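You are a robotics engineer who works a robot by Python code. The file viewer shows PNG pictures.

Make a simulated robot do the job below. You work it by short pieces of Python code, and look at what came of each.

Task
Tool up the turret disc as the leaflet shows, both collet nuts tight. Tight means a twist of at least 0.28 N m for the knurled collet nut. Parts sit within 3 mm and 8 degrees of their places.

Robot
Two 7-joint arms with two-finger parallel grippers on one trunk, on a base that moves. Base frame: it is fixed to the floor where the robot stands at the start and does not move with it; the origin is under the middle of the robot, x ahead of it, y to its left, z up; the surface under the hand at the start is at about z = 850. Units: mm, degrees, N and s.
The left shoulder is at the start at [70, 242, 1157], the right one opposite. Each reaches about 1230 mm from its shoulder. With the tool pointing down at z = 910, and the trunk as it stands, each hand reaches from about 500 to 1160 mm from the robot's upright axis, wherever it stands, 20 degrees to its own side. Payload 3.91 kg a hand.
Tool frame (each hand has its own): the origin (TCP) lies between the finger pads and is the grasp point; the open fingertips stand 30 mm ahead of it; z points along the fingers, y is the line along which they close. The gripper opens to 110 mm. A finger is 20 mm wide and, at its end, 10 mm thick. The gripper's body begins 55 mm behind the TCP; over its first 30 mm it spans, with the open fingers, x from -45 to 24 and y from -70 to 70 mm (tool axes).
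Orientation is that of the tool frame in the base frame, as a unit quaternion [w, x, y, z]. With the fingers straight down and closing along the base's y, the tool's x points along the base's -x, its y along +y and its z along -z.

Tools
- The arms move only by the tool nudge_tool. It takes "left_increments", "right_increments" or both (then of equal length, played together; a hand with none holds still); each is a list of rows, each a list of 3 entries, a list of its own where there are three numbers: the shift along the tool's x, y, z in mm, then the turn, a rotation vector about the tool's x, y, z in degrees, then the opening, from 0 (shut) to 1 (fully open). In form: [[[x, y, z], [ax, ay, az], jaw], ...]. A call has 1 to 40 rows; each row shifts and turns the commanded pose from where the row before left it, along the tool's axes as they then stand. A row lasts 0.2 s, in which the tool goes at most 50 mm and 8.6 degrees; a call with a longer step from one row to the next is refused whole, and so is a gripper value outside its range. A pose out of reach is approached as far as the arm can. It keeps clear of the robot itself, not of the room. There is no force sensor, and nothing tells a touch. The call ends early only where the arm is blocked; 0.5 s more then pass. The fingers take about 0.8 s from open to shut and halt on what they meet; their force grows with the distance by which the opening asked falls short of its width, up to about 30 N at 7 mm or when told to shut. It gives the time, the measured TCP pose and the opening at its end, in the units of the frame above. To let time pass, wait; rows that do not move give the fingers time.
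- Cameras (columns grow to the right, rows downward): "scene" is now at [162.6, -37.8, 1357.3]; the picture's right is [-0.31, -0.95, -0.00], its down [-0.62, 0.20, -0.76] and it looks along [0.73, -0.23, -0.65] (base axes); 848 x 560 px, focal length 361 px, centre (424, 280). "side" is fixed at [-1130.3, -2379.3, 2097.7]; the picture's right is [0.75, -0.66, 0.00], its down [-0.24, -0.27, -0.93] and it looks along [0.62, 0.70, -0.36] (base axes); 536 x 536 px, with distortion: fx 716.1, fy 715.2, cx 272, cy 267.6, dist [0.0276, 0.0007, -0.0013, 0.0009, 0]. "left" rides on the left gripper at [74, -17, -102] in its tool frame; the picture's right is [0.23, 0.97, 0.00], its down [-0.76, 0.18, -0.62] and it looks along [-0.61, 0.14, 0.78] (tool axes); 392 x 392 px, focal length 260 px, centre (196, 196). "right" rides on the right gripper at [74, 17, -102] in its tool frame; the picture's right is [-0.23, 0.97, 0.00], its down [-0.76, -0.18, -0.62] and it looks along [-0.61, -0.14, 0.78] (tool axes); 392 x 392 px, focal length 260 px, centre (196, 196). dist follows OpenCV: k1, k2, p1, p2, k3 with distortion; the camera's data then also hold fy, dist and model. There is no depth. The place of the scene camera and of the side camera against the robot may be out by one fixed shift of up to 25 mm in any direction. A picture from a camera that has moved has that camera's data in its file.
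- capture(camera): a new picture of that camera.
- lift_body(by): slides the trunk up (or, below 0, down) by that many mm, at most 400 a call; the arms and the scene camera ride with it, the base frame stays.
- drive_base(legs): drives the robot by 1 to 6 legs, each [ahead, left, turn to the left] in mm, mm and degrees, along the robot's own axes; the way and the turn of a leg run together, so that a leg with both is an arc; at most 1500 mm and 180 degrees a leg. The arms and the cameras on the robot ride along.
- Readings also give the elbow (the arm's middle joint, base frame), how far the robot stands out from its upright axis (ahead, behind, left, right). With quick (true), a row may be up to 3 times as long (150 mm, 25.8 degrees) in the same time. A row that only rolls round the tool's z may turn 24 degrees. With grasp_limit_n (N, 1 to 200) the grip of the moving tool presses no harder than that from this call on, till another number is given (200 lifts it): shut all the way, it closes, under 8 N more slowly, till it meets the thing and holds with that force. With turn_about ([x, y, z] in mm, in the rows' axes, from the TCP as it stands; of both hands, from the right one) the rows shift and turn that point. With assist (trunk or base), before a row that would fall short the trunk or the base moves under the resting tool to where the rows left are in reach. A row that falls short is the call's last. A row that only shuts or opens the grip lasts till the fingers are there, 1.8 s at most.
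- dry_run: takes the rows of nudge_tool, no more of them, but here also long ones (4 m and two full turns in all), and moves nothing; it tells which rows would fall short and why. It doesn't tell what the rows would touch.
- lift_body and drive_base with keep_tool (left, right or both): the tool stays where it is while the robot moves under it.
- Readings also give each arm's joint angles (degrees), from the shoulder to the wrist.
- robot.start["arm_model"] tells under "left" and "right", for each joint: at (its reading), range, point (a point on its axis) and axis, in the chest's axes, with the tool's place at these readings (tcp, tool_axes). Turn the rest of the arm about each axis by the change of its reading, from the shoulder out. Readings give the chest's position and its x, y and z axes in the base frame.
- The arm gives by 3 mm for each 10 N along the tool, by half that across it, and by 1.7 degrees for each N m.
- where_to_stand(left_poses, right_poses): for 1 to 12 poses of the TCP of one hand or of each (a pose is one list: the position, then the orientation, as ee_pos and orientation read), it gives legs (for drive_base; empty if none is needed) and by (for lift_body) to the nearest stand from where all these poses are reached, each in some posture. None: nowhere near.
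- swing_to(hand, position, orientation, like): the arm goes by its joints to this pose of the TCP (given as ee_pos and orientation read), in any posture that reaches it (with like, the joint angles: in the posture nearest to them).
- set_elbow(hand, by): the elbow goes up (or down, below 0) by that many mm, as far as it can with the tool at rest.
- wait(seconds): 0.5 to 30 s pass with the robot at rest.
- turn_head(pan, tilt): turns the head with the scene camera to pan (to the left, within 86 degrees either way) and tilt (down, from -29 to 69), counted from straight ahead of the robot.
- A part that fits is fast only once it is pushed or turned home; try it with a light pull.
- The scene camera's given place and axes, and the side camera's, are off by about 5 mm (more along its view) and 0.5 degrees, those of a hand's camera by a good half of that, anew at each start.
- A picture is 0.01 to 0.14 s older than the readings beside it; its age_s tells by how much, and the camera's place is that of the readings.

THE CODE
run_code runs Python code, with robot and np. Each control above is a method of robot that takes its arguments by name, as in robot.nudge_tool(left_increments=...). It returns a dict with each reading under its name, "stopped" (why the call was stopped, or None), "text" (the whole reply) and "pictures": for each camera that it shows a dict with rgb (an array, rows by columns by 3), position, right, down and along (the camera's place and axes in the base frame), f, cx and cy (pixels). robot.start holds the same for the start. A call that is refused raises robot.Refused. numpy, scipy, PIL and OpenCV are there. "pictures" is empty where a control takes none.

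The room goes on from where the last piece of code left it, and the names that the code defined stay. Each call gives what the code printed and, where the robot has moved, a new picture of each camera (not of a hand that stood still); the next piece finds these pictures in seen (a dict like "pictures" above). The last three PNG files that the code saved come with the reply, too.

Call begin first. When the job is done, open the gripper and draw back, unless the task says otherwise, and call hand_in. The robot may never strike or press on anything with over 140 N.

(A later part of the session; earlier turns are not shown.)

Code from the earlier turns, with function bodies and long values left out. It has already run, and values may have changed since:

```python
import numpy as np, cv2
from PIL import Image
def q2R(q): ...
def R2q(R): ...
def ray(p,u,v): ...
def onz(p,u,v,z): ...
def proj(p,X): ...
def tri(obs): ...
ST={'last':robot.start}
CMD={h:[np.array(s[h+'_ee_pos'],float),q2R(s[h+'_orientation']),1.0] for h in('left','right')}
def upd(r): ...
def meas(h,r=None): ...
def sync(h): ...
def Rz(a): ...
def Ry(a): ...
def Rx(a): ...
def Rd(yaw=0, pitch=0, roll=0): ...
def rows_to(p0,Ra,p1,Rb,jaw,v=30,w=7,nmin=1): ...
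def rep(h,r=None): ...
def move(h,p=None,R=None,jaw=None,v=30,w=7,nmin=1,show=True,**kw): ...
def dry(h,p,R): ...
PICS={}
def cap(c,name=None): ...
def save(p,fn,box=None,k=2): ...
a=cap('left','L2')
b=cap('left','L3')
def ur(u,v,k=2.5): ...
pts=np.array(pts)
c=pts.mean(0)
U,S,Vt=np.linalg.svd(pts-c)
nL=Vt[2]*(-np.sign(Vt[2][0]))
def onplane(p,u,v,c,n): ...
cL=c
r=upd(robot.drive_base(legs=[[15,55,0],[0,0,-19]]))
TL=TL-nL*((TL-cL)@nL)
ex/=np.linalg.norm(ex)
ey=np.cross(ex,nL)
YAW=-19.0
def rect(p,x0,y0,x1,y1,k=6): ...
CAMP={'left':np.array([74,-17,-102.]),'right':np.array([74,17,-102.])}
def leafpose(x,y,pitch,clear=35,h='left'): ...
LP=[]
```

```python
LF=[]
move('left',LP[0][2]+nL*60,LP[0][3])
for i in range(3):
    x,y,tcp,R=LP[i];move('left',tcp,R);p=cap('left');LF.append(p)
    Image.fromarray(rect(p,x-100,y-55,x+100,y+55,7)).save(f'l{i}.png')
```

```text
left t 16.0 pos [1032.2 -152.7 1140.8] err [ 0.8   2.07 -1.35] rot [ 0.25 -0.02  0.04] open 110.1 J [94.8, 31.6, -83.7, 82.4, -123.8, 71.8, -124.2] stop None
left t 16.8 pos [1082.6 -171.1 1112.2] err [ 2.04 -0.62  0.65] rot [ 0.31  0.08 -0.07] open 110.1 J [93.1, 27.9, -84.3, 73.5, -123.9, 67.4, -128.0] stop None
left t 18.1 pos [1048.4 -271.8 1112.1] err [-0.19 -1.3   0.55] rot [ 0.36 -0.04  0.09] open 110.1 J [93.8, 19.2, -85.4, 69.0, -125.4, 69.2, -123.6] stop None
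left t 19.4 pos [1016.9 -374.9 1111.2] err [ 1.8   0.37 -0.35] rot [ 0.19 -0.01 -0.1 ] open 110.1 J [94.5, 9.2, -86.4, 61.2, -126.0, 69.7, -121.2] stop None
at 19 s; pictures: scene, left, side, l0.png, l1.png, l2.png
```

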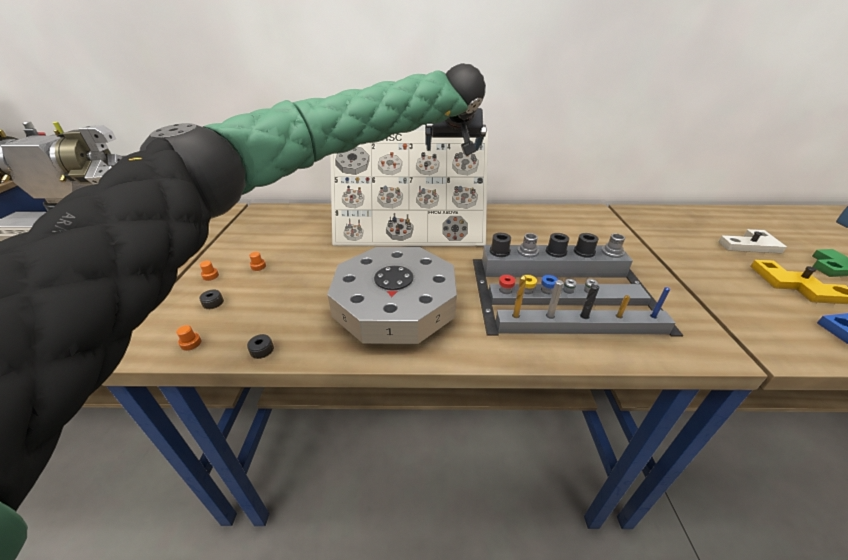

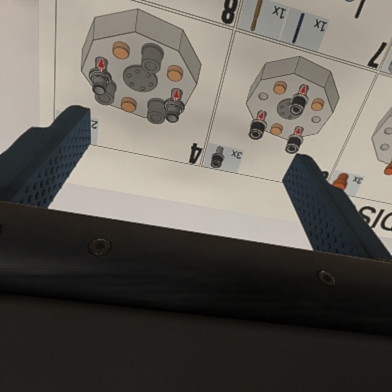

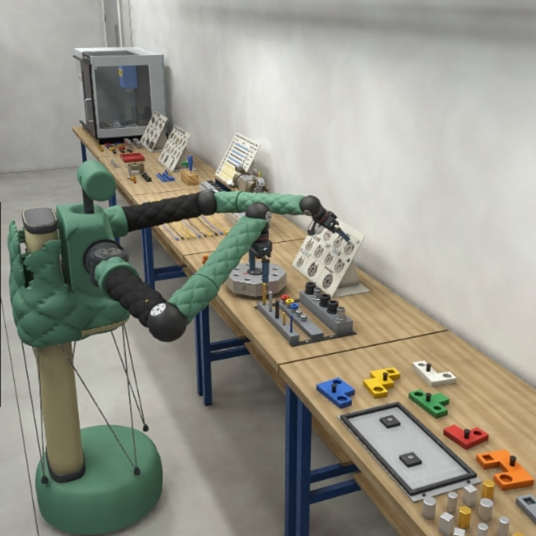

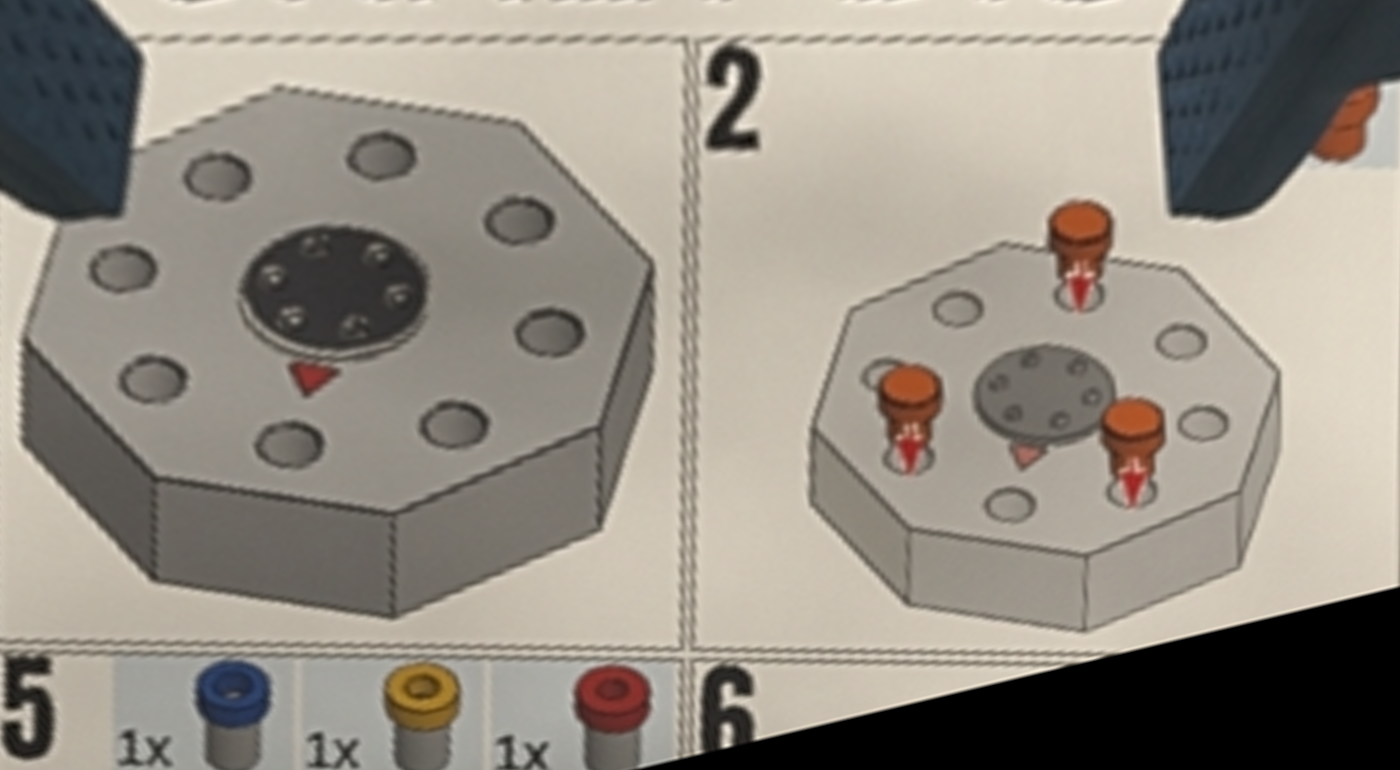

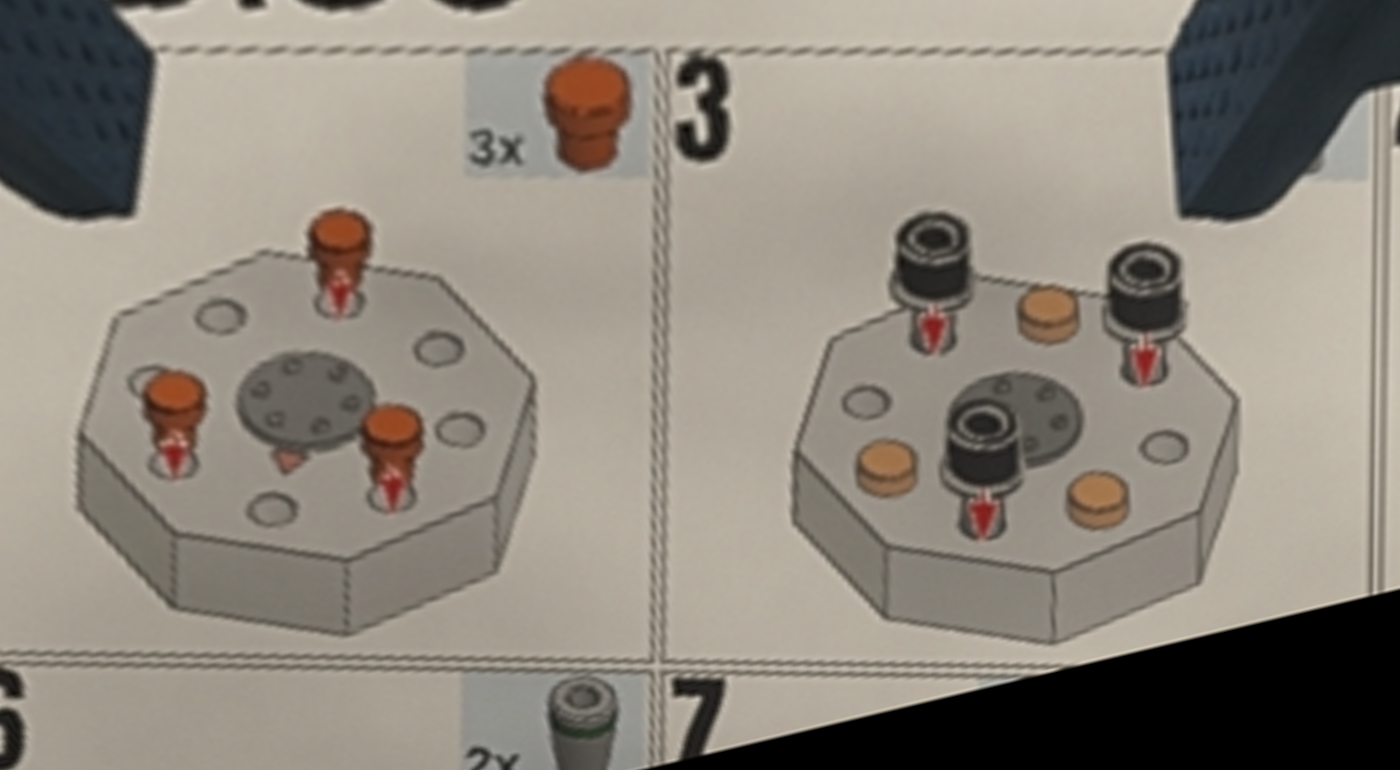

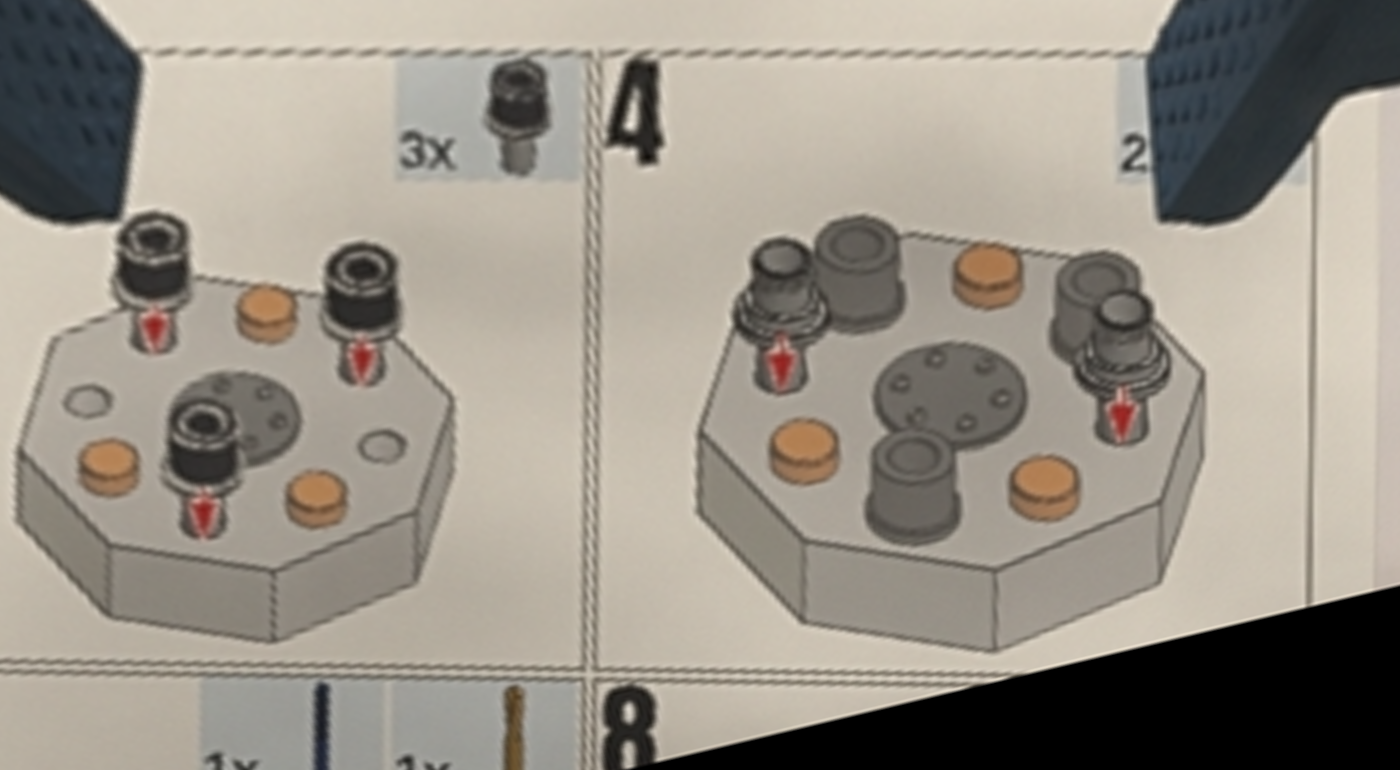

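```python
for i in range(3,6):
    x,y,tcp,R=LP[i];tcp=tcp-ey*10;move('left',tcp,R);p=cap('left');LF.append(p)
    Image.fromarray(rect(p,x-100,y-55,x+100,y+55,7)).save(f'l{i}.png')
```

```text
left t 21.0 pos [ 978.5 -364.3 1047.3] err [-0.25 -0.38 -0.69] rot [ 0.11 -0.    0.04] open 110.1 J [91.6, 11.5, -87.6, 67.6, -124.8, 72.2, -117.5] stop None
left t 22.4 pos [1011.8 -258.4 1051. ] err [-0.44  0.74  3.01] rot [ 0.11 -0.    0.04] open 110.1 J [91.0, 21.7, -86.5, 75.1, -124.2, 71.3, -120.4] stop None
left t 23.9 pos [1051.9 -136.1 1049.2] err [ 0.08 -0.78  1.21] rot [ 0.15 -0.01 -0.07] open 110.1 J [90.5, 32.2, -86.1, 79.8, -122.1, 68.4, -125.8] stop None
at 24 s; pictures: scene, left, side, l3.png, l4.png, l5.png
```

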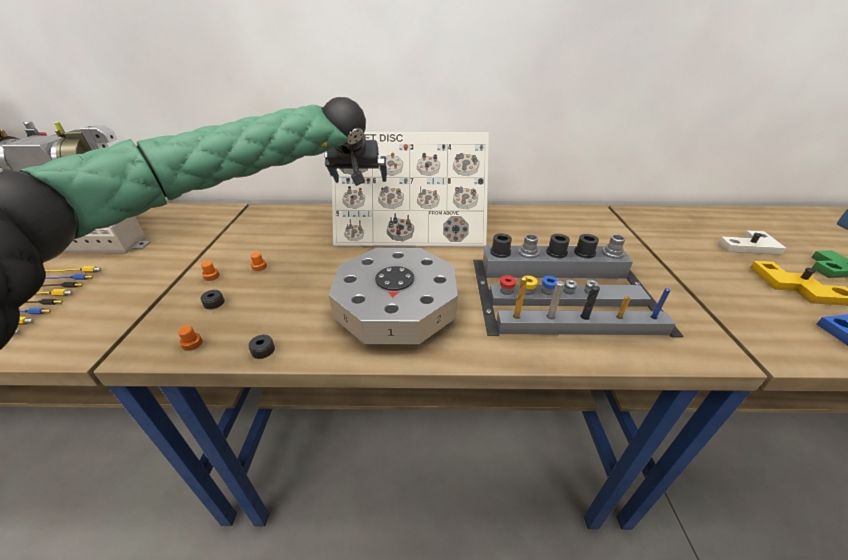

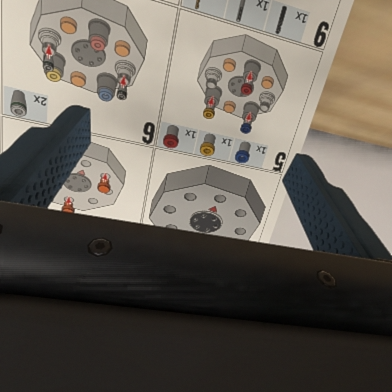

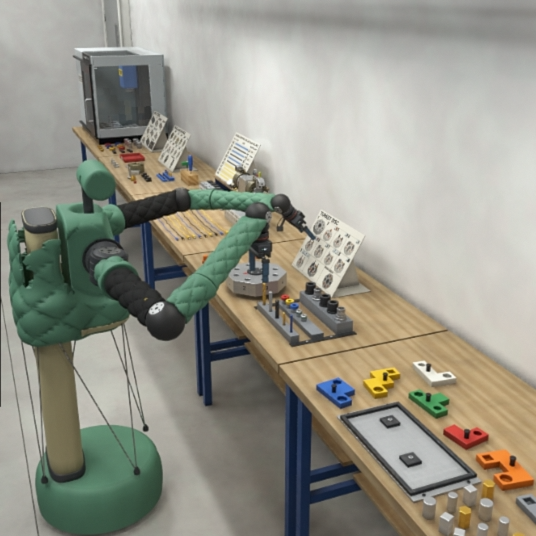

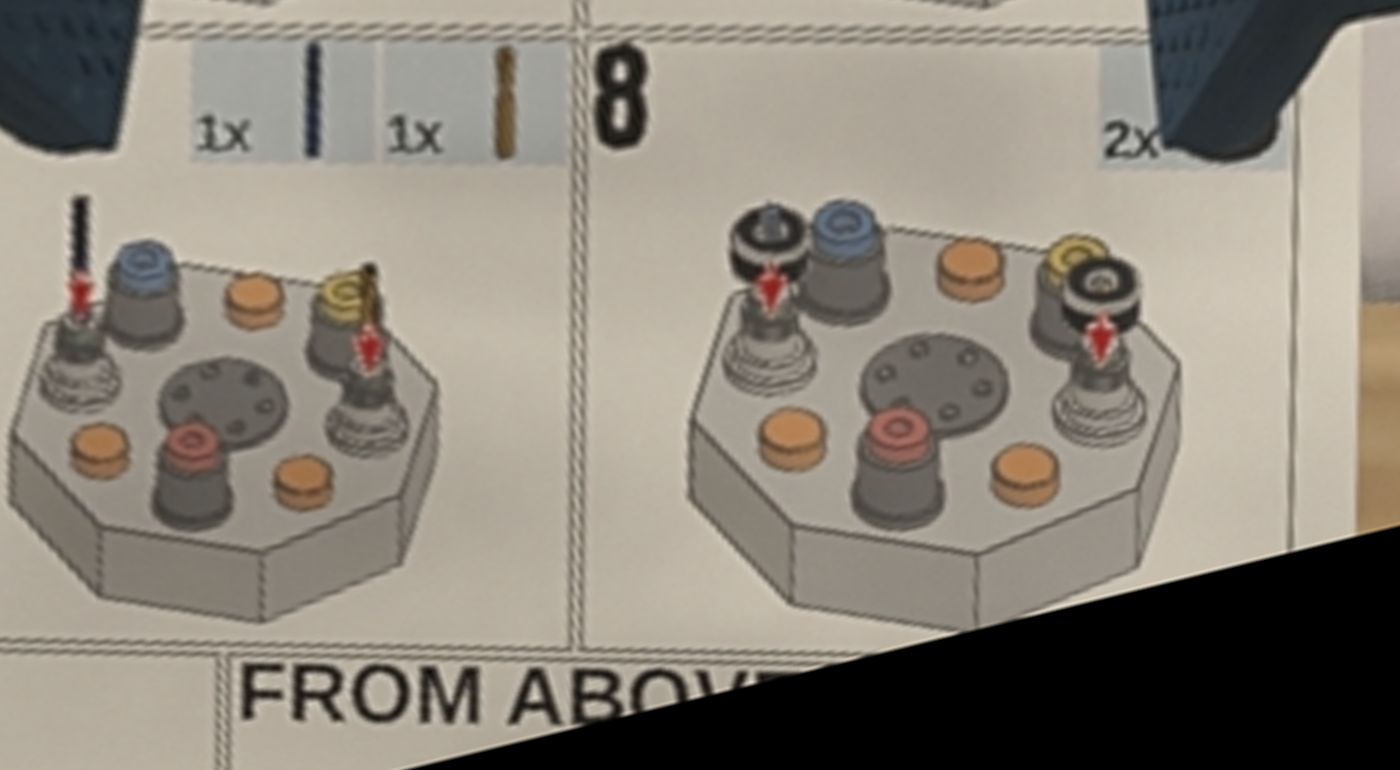

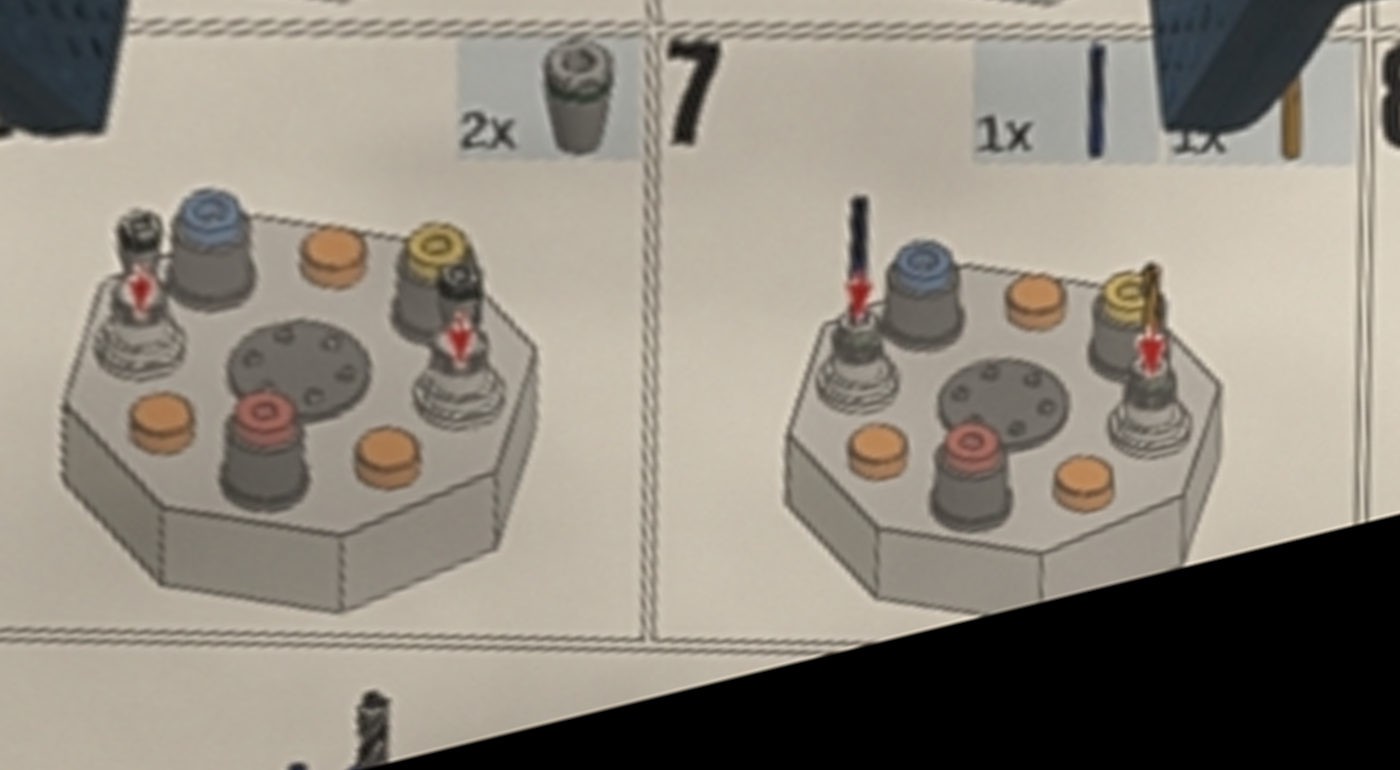

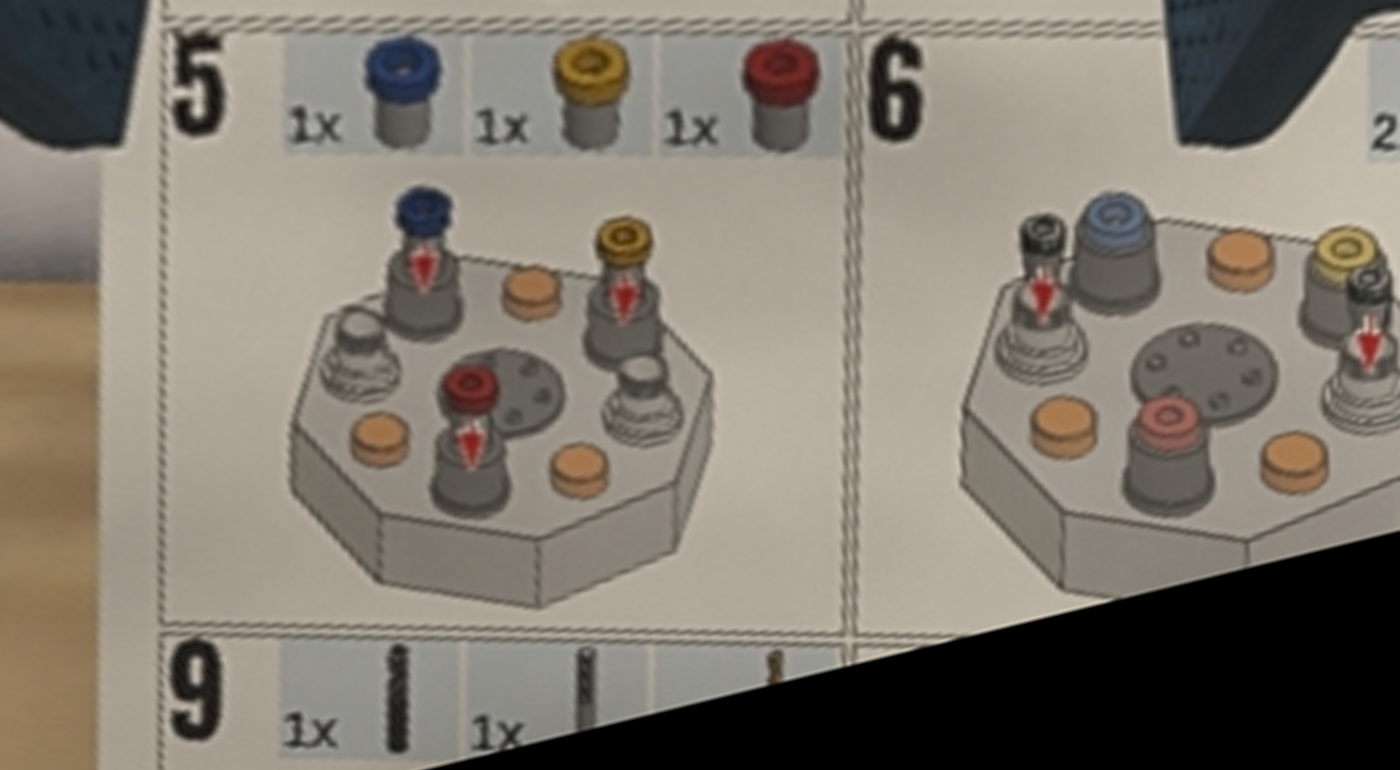

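```python
for i in range(6,9):
    x,y,tcp,R=LP[i];tcp=tcp-ey*0;move('left',tcp,R);p=cap('left');LF.append(p)
    Image.fromarray(rect(p,x-75,y-50,x+75,y+55,9)).save(f'l{i}.png')
move('left',CMD['left'][0]+[-60,20,170],Rd(YAW,10))
```

```text
left t 24.9 pos [1017.4 -115.5  978.8] err [ 0.65 -1.5   0.07] rot [ 0.01 -0.07 -0.08] open 110.1 J [87.4, 34.4, -87.1, 83.3, -118.3, 70.9, -125.3] stop None
left t 26.9 pos [ 979.9 -230.3  979.5] err [-0.31 -1.99  0.77] rot [ 0.01 -0.07 -0.08] open 110.1 J [87.9, 24.6, -87.8, 79.6, -119.9, 73.5, -119.6] stop None
left t 28.5 pos [ 936.7 -361.5  980.4] err [-0.88  0.16  1.67] rot [-0.12  0.06 -0.01] open 110.1 J [87.8, 11.7, -87.1, 70.5, -121.5, 75.8, -116.4] stop None
left t 30.4 pos [ 875.  -340.7 1148.2] err [-2.58  0.96 -0.53] rot [0.17 0.09 0.07] open 110.1 J [96.4, 9.8, -78.8, 66.1, -97.8, 97.9, -124.5] stop None
at 30 s; pictures: scene, left, side, l6.png, l7.png, l8.png
```

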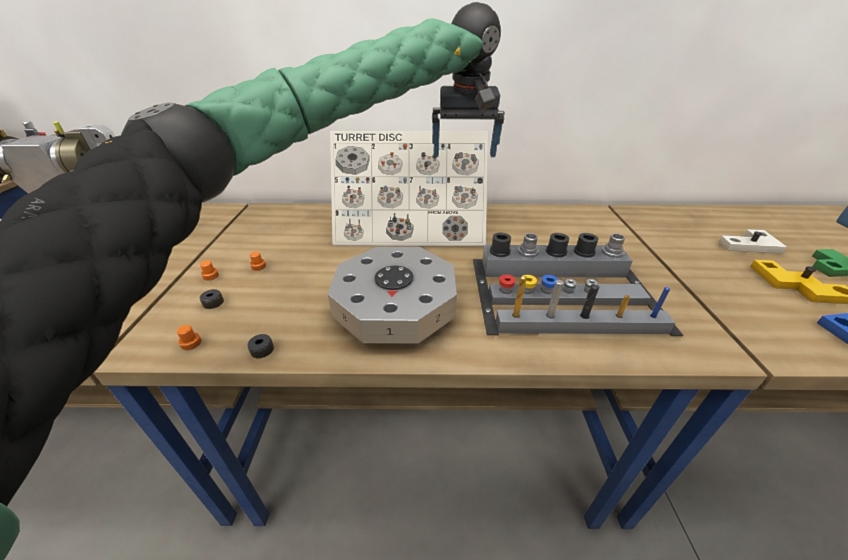

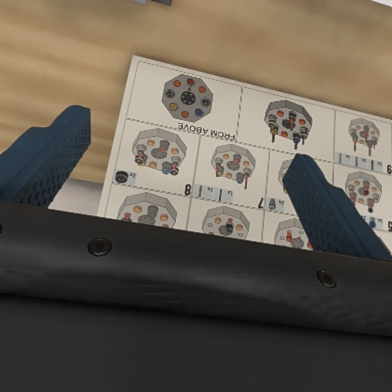

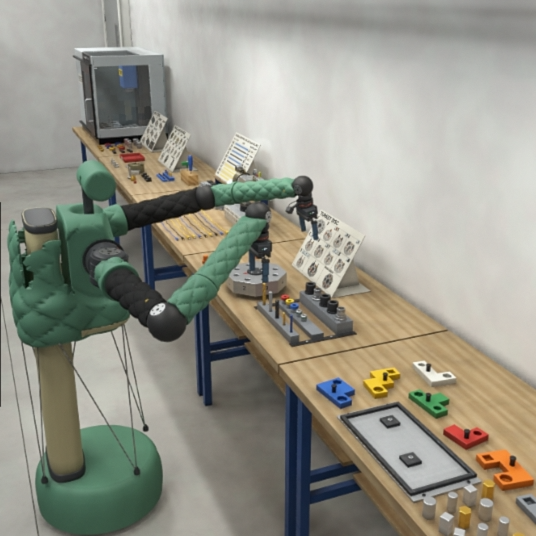

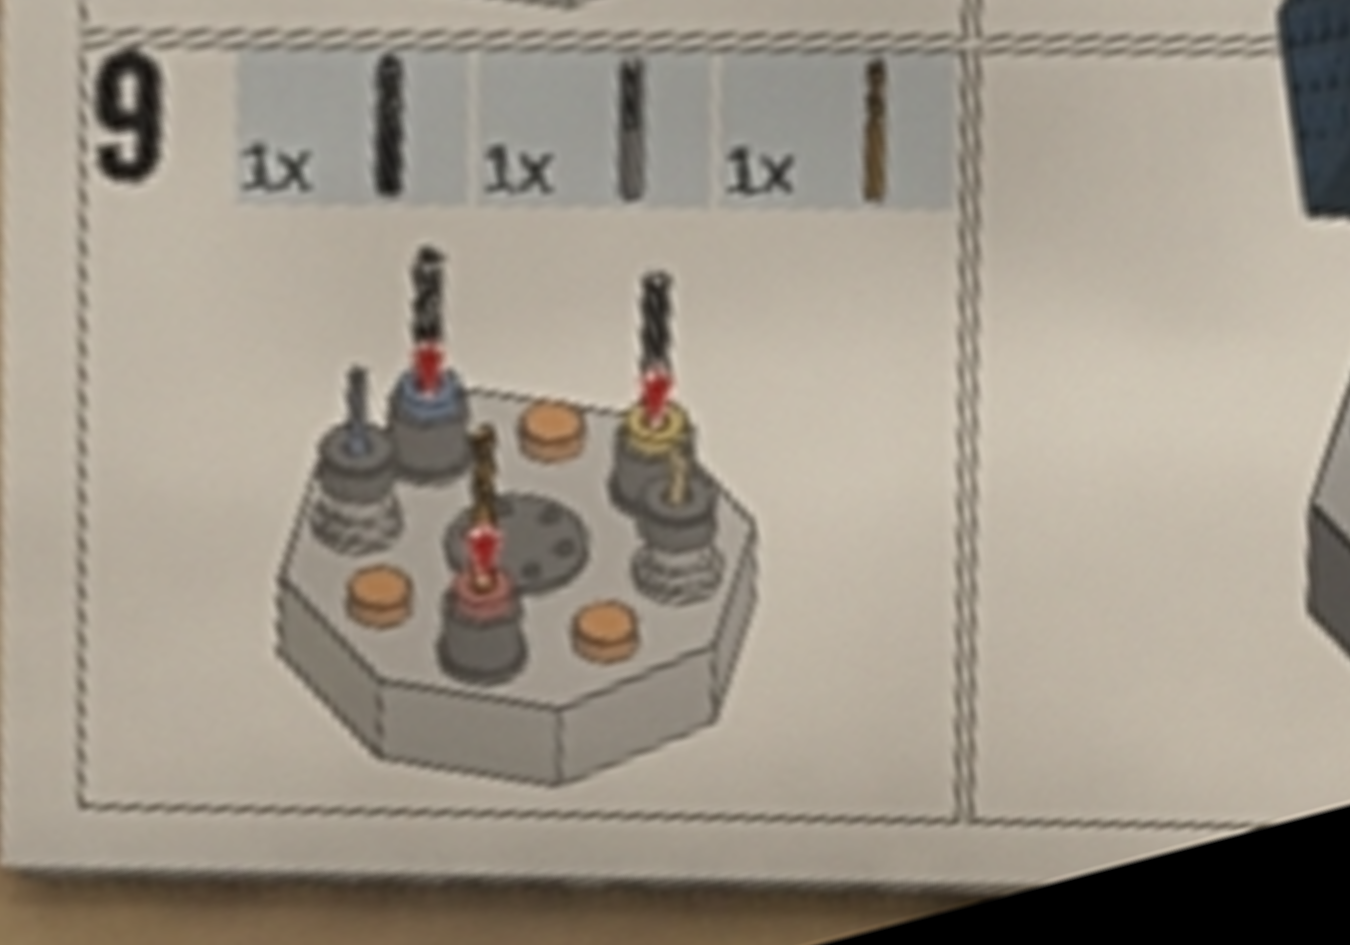

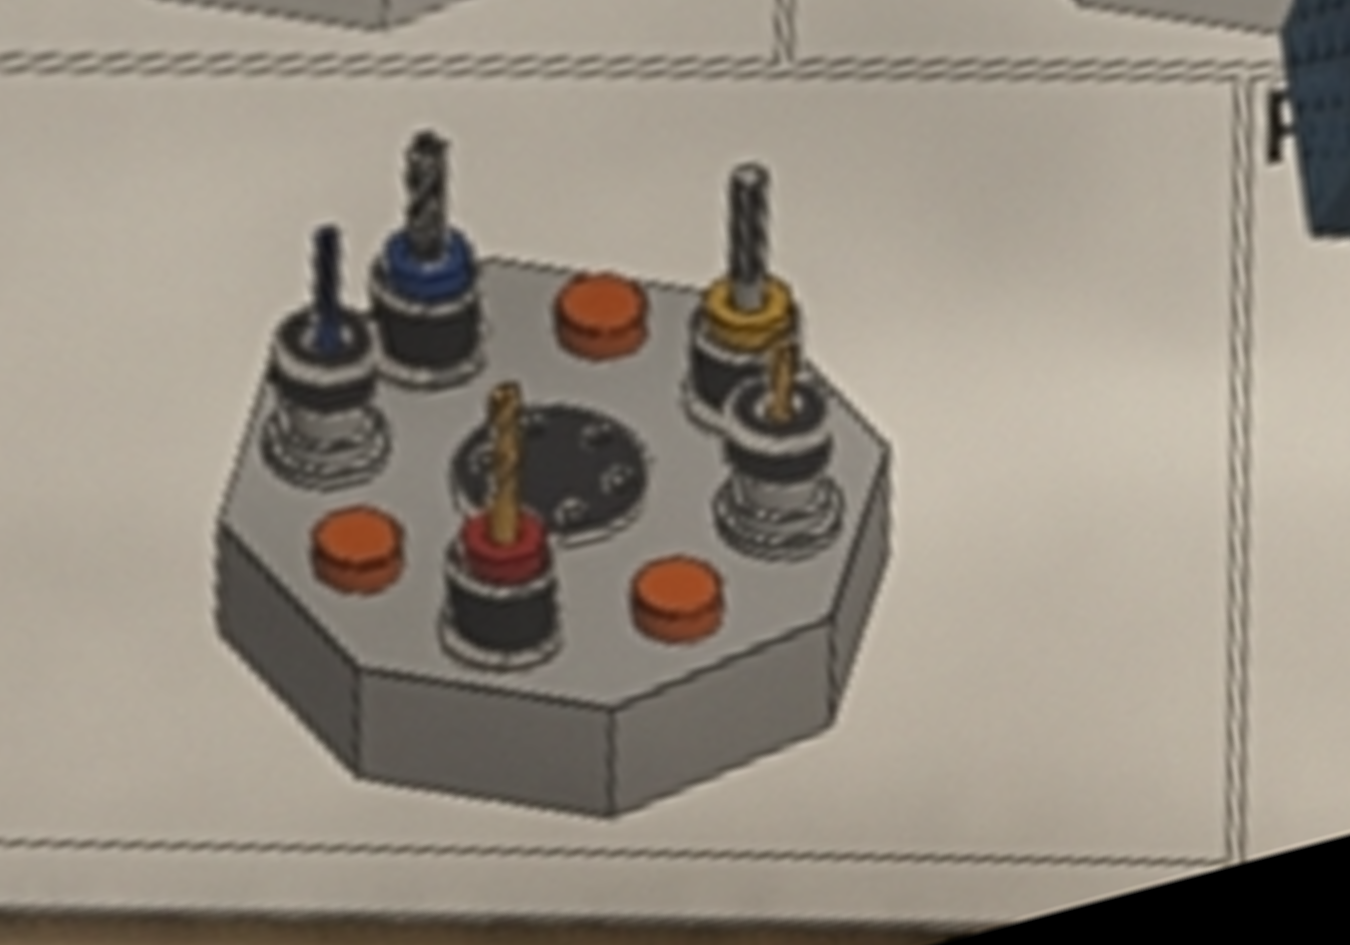

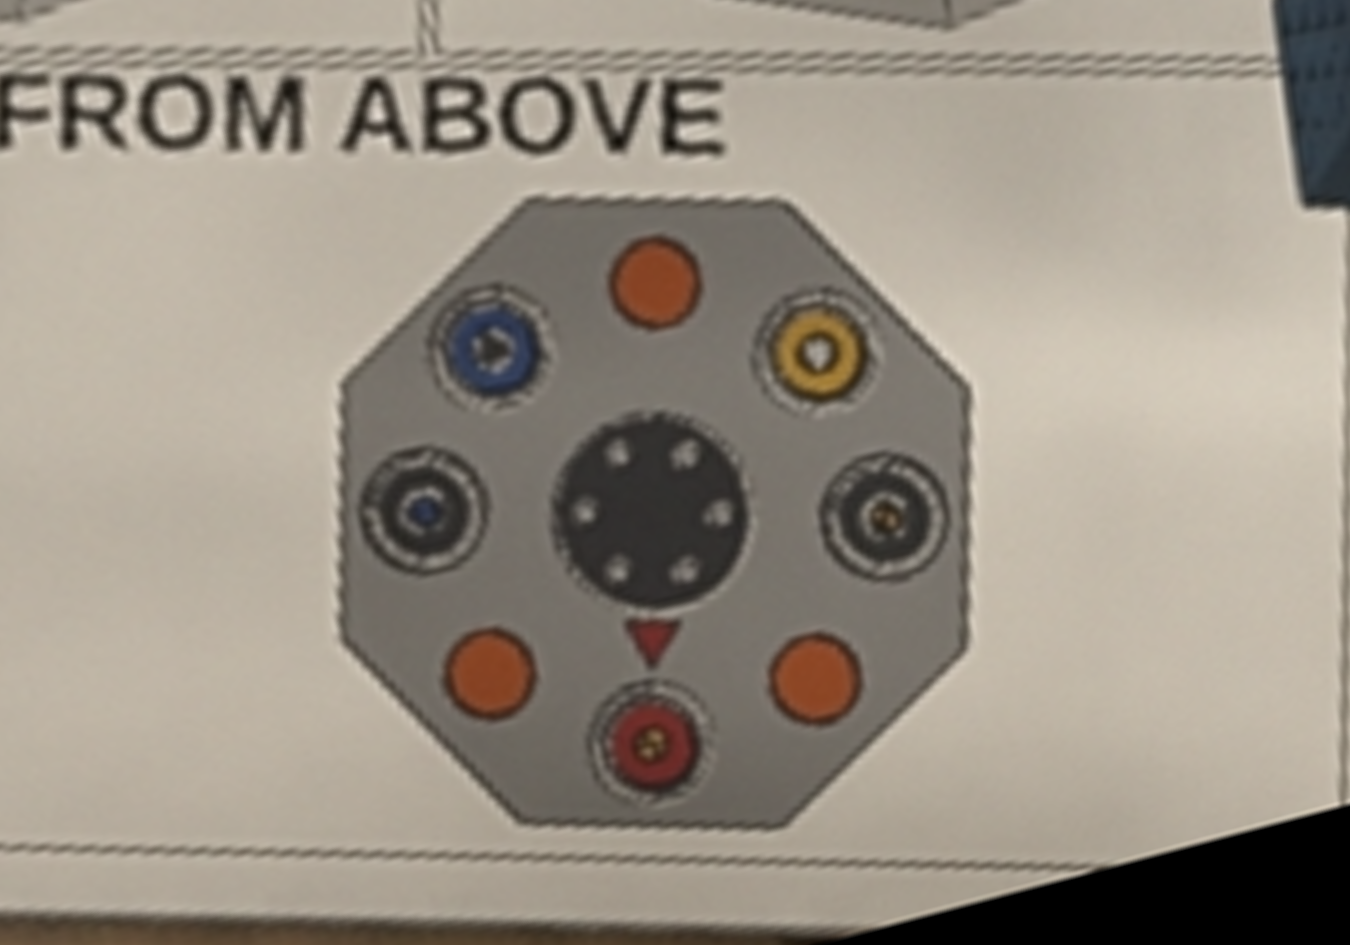

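```python
G=Rz(19.0)
def meas(h,r=None):
    r=r or ST['last']; return G@np.array(r[h+'_ee_pos'],float),G@q2R(r[h+'_orientation'])
for h in CMD: CMD[h][0]=G@CMD[h][0];CMD[h][1]=G@CMD[h][1]
def conv(p):
    p=dict(p)
    for k in('position','right','down','along'): p[k]=G@np.array(p[k],float)
    return p
def cap(c,name=None):
    r=robot.capture(camera=c); p=conv(r['pictures'][c]); p['cam']=c
    p['L']=meas('left');p['R']=meas('right');p['st']=ST['last']
    if c in('left','right'): p['tcp']=meas(c); p['open']=ST['last'][c+'_opening']
    if name: PICS[name]=p
    return p
def wait(t=0.5): return upd(robot.wait(seconds=t))
print(G@[738,-144,936],CMD['left'][0],CMD['right'][0])
move('left',[740,110,1080],Rd(0))
for i in range(3): wait(0.5);rep('left');p=cap('left');print(p['position'],p['tcp'][0]+p['tcp'][1]@CAMP['left'])
for d in ([1,0,0],[1,0,0],[0,1,0],[0,1,0],[0,0,-1],[0,0,-1],[-1,0,0],[-1,0,0]):
    move('left',CMD['left'][0]+d)
wait(1);rep('left')
```

```text
[744.67 104.11 936.  ] [ 941.01  -37.33 1148.73] [ 530.87 -495.88 1198.6 ]
left t 33.4 pos [ 739.14  114.05 1080.  ] err [-0.86  4.05  0.  ] rot [-0.09 -0.13 -0.  ] open 110.1 J [92.6, 33.8, -80.0, 104.2, -85.5, 100.3, -109.0] stop None
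left t 33.9 pos [ 739.17  113.96 1080.  ] err [-0.83  3.96  0.  ] rot [ 0.02 -0.11 -0.  ] open 110.1 J [92.6, 33.8, -80.0, 104.2, -85.5, 100.3, -109.0] stop None
[ 665.55   97.39 1183.1 ] [ 664.97   96.93 1181.85]
left t 34.4 pos [ 739.17  113.96 1079.9 ] err [-0.83  3.96 -0.1 ] rot [ 0.02 -0.11 -0.  ] open 110.1 J [92.6, 33.8, -80.0, 104.2, -85.5, 100.3, -109.0] stop None
[ 665.68   97.33 1183.1 ] [ 664.97   96.93 1181.75]
left t 34.9 pos [ 739.17  113.96 1079.9 ] err [-0.83  3.96 -0.1 ] rot [ 0.02 -0.11 -0.  ] open 110.1 J [92.6, 33.8, -80.0, 104.2, -85.5, 100.3, -109.0] stop None
[ 665.68   97.33 1183.1 ] [ 664.97   96.93 1181.75]
left t 35.4 pos [ 741.56  111.61 1081.3 ] err [0.56 1.61 1.3 ] rot [ 0.02 -0.11 -0.  ] open 110.1 J [92.6, 33.6, -79.9, 104.0, -85.5, 100.3, -109.1] stop None
left t 36.6 pos [ 743.37  111.6  1080.1 ] err [1.37 1.6  0.1 ] rot [ 0.02 -0.11 -0.  ] open 110.1 J [92.5, 33.4, -80.0, 103.7, -85.7, 100.3, -109.2] stop None
left t 37.1 pos [ 742.57  112.7  1081.8 ] err [0.57 1.7  1.8 ] rot [ 0.02 -0.11 -0.  ] open 110.1 J [92.6, 33.5, -80.0, 103.7, -85.6, 100.3, -109.3] stop None
left t 37.7 pos [ 742.66  113.04 1081.8 ] err [0.66 1.04 1.8 ] rot [ 0.02 -0.11 -0.  ] open 110.1 J [92.6, 33.6, -79.9, 103.7, -85.6, 100.3, -109.3] stop None
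left t 38.3 pos [ 741.02  112.59 1079.6 ] err [-0.98  0.59  0.6 ] rot [ 0.02 -0.11 -0.  ] open 110.1 J [92.5, 33.6, -80.0, 103.8, -85.7, 100.3, -109.3] stop None
left t 38.8 pos [ 742.62  114.09 1077.8 ] err [ 0.62  2.09 -0.2 ] rot [ 0.02 -0.11 -0.  ] open 110.1 J [92.4, 33.6, -80.0, 103.8, -85.8, 100.2, -109.3] stop None
left t 39.4 pos [ 741.5  111.8 1077.7] err [ 0.5 -0.2 -0.3] rot [ 0.02 -0.11 -0.  ] open 110.1 J [92.3, 33.5, -80.0, 104.0, -85.8, 100.1, -109.1] stop None
left t 39.9 pos [ 739.78  113.43 1078.2 ] err [-0.22  1.43  0.2 ] rot [ 0.02 -0.11 -0.  ] open 110.1 J [92.4, 33.7, -80.0, 104.1, -85.8, 100.2, -109.1] stop None
left t 40.9 pos [ 739.81  113.33 1078.2 ] err [-0.19  1.33  0.2 ] rot [ 0.02 -0.11 -0.  ] open 110.1 J [92.4, 33.7, -80.0, 104.1, -85.8, 100.2, -109.1] stop None
at 41 s; pictures: scene, left, side
```

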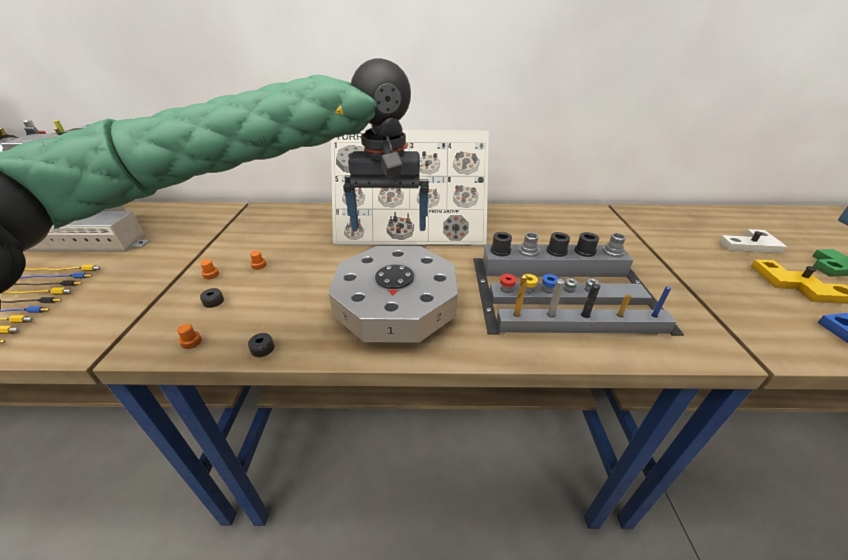

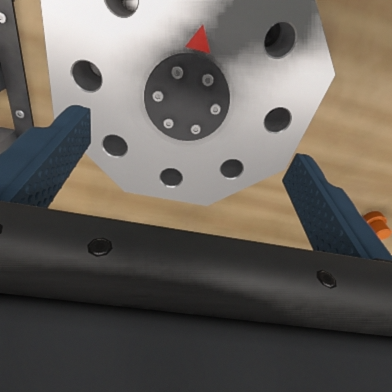

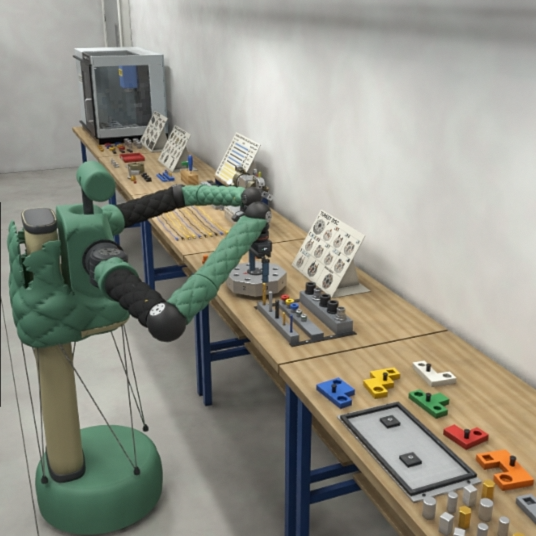

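```python
def cap(c,name=None):
    r=robot.capture(camera=c); p=conv(r['pictures'][c]); p['cam']=c
    p['L']=meas('left');p['R']=meas('right');p['st']={k:v for k,v in ST['last'].items() if k!='pictures'}
    if c in('left','right'):
        p['tcp']=meas(c); p['open']=ST['last'][c+'_opening'];p['cmd']=(CMD[c][0].copy(),CMD[c][1].copy())
    if name: PICS[name]=p
    return p
DC=np.array([744.7,104.1,936.])
def viewpose(h,T,yaw,pitch,L,roll=0):
    R=Rd(yaw,pitch,roll);d=R@np.array([-0.33,0.075 if h=='left' else -0.075,1.0]);d/=np.linalg.norm(d)
    return np.array(T)-d*L-R@CAMP[h],R
CALL=[]
for yaw,pt,L,ro in [(0,0,300,0),(0,0,240,0),(-40,0,290,0),(-40,-15,270,0),(0,-18,290,0),(0,20,290,0),(40,0,290,0),(80,0,290,0),(80,0,230,0),(120,0,290,0),(160,0,280,0),(180,0,230,0),(90,15,280,0),(45,-15,280,10),(0,0,280,18),(0,0,280,-18)]:
    p,R=viewpose('left',DC,yaw,pt,L,ro)
    t=dry('left',p,R)
    if 'every row' not in t: print(yaw,pt,t);continue
    move('left',p,R);CALL.append(cap('left'))
def sheet(ps,fn,n=4,k=1.0):
    ims=[(p['rgb'][:250] if isinstance(p,dict) else p) for p in ps]
    while len(ims)%n: ims.append(np.zeros_like(ims[0]))
    save(np.vstack([np.hstack(ims[i:i+n]) for i in range(0,len(ims),n)]),fn,k=k)
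sheet(CALL,'a.png')
```

```text
left t 41.8 pos [ 724.87  101.42 1118.2 ] err [-0.05  1.63  0.03] rot [ 0.02 -0.11 -0.  ] open 110.1 J [95.6, 32.8, -79.9, 104.6, -82.6, 101.2, -107.1] stop None
left t 43.3 pos [ 747.85  106.26 1061.4 ] err [4.17 2.21 0.06] rot [ 0.02 -0.11 -0.  ] open 110.1 J [92.9, 33.2, -82.6, 103.4, -86.0, 97.8, -109.4] stop None
left t 45.8 pos [ 731.01  111.25 1109.5 ] err [ 1.38 -0.79  0.8 ] rot [ 0.36  0.05 -0.08] open 110.1 J [95.2, 33.6, -80.0, 104.4, -83.0, 101.3, -148.1] stop None
left t 46.8 pos [ 766.97   85.14 1089.  ] err [0.88 1.83 1.8 ] rot [0.19 0.47 0.15] open 110.1 J [102.0, 25.5, -93.3, 91.7, -72.4, 105.0, -152.9] stop None
left t 48.5 pos [ 783.71  100.1  1105.7 ] err [ 1.48 -0.39  0.31] rot [0.14 0.11 0.09] open 110.1 J [103.0, 27.7, -94.1, 87.8, -63.1, 101.0, -118.2] stop None
left t 50.1 pos [ 669.49  102.55 1092.6 ] err [-0.5   2.05  0.01] rot [-0.09 -0.1  -0.3 ] open 110.1 J [108.7, 37.3, -96.6, 121.2, -95.1, 83.9, -95.8] stop None
left t 51.9 pos [ 736.04   91.41 1109.4 ] err [1.78 0.77 0.7 ] rot [ 0.44  0.38 -0.13] open 110.1 J [106.9, 31.9, -95.0, 102.9, -75.4, 90.8, -69.6] stop None
left t 53.5 pos [ 746.1    88.32 1108.4 ] err [ 0.74  1.24 -0.3 ] rot [ 0.01 -0.16  0.18] open 110.1 J [109.6, 30.9, -98.7, 101.4, -73.9, 88.1, -30.8] stop None
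left t 54.4 pos [ 743.78  108.25 1054.  ] err [-0.64  1.96  2.14] rot [ 0.34 -0.14  0.08] open 110.1 J [106.8, 33.0, -100.9, 104.0, -77.4, 85.0, -30.8] stop None
left t 56.0 pos [ 756.26   93.82 1109.7 ] err [0.11 2.34 1.  ] rot [ 0.28 -0.23  0.2 ] open 110.1 J [111.6, 30.6, -101.9, 100.1, -72.4, 86.1, 7.4] stop None
left t 57.6 pos [ 759.89  104.17 1099.5 ] err [1.49 1.98 0.28] rot [ 0.12  0.23 -0.01] open 110.1 J [113.9, 30.8, -106.0, 100.3, -70.6, 83.3, 45.5] stop None
left t 58.6 pos [ 742.57  102.86 1052.7 ] err [-0.03 -0.58  0.84] rot [ 0.36 -0.06  0.24] open 110.1 J [113.6, 31.0, -109.8, 103.8, -72.5, 78.6, 67.9] stop None
left t 61.7 pos [ 748.77   50.74 1091.3 ] err [1.18 1.95 1.14] rot [ 0.05  0.14 -0.11] open 110.1 J [111.8, 21.7, -104.2, 97.1, -75.5, 96.1, -18.5] stop None
left t 63.7 pos [ 786.66  102.28 1094.5 ] err [-0.19  0.15  0.22] rot [0.32 0.18 0.07] open 110.1 J [101.7, 28.7, -92.8, 88.0, -63.1, 99.0, -75.1] stop None
left t 65.7 pos [ 732.75   52.73 1091.9 ] err [1.58 1.82 1.56] rot [ 0.27  0.27 -0.07] open 110.1 J [111.0, 21.7, -102.9, 98.7, -76.7, 99.8, -106.7] stop None
left t 67.4 pos [ 733.09  152.8  1091.9 ] err [ 1.92  1.01 -0.23] rot [ 0.29 -0.05  0.03] open 110.1 J [102.6, 43.7, -92.3, 107.7, -71.9, 77.2, -116.5] stop None
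at 67 s; pictures: scene, left, side, a.png
```

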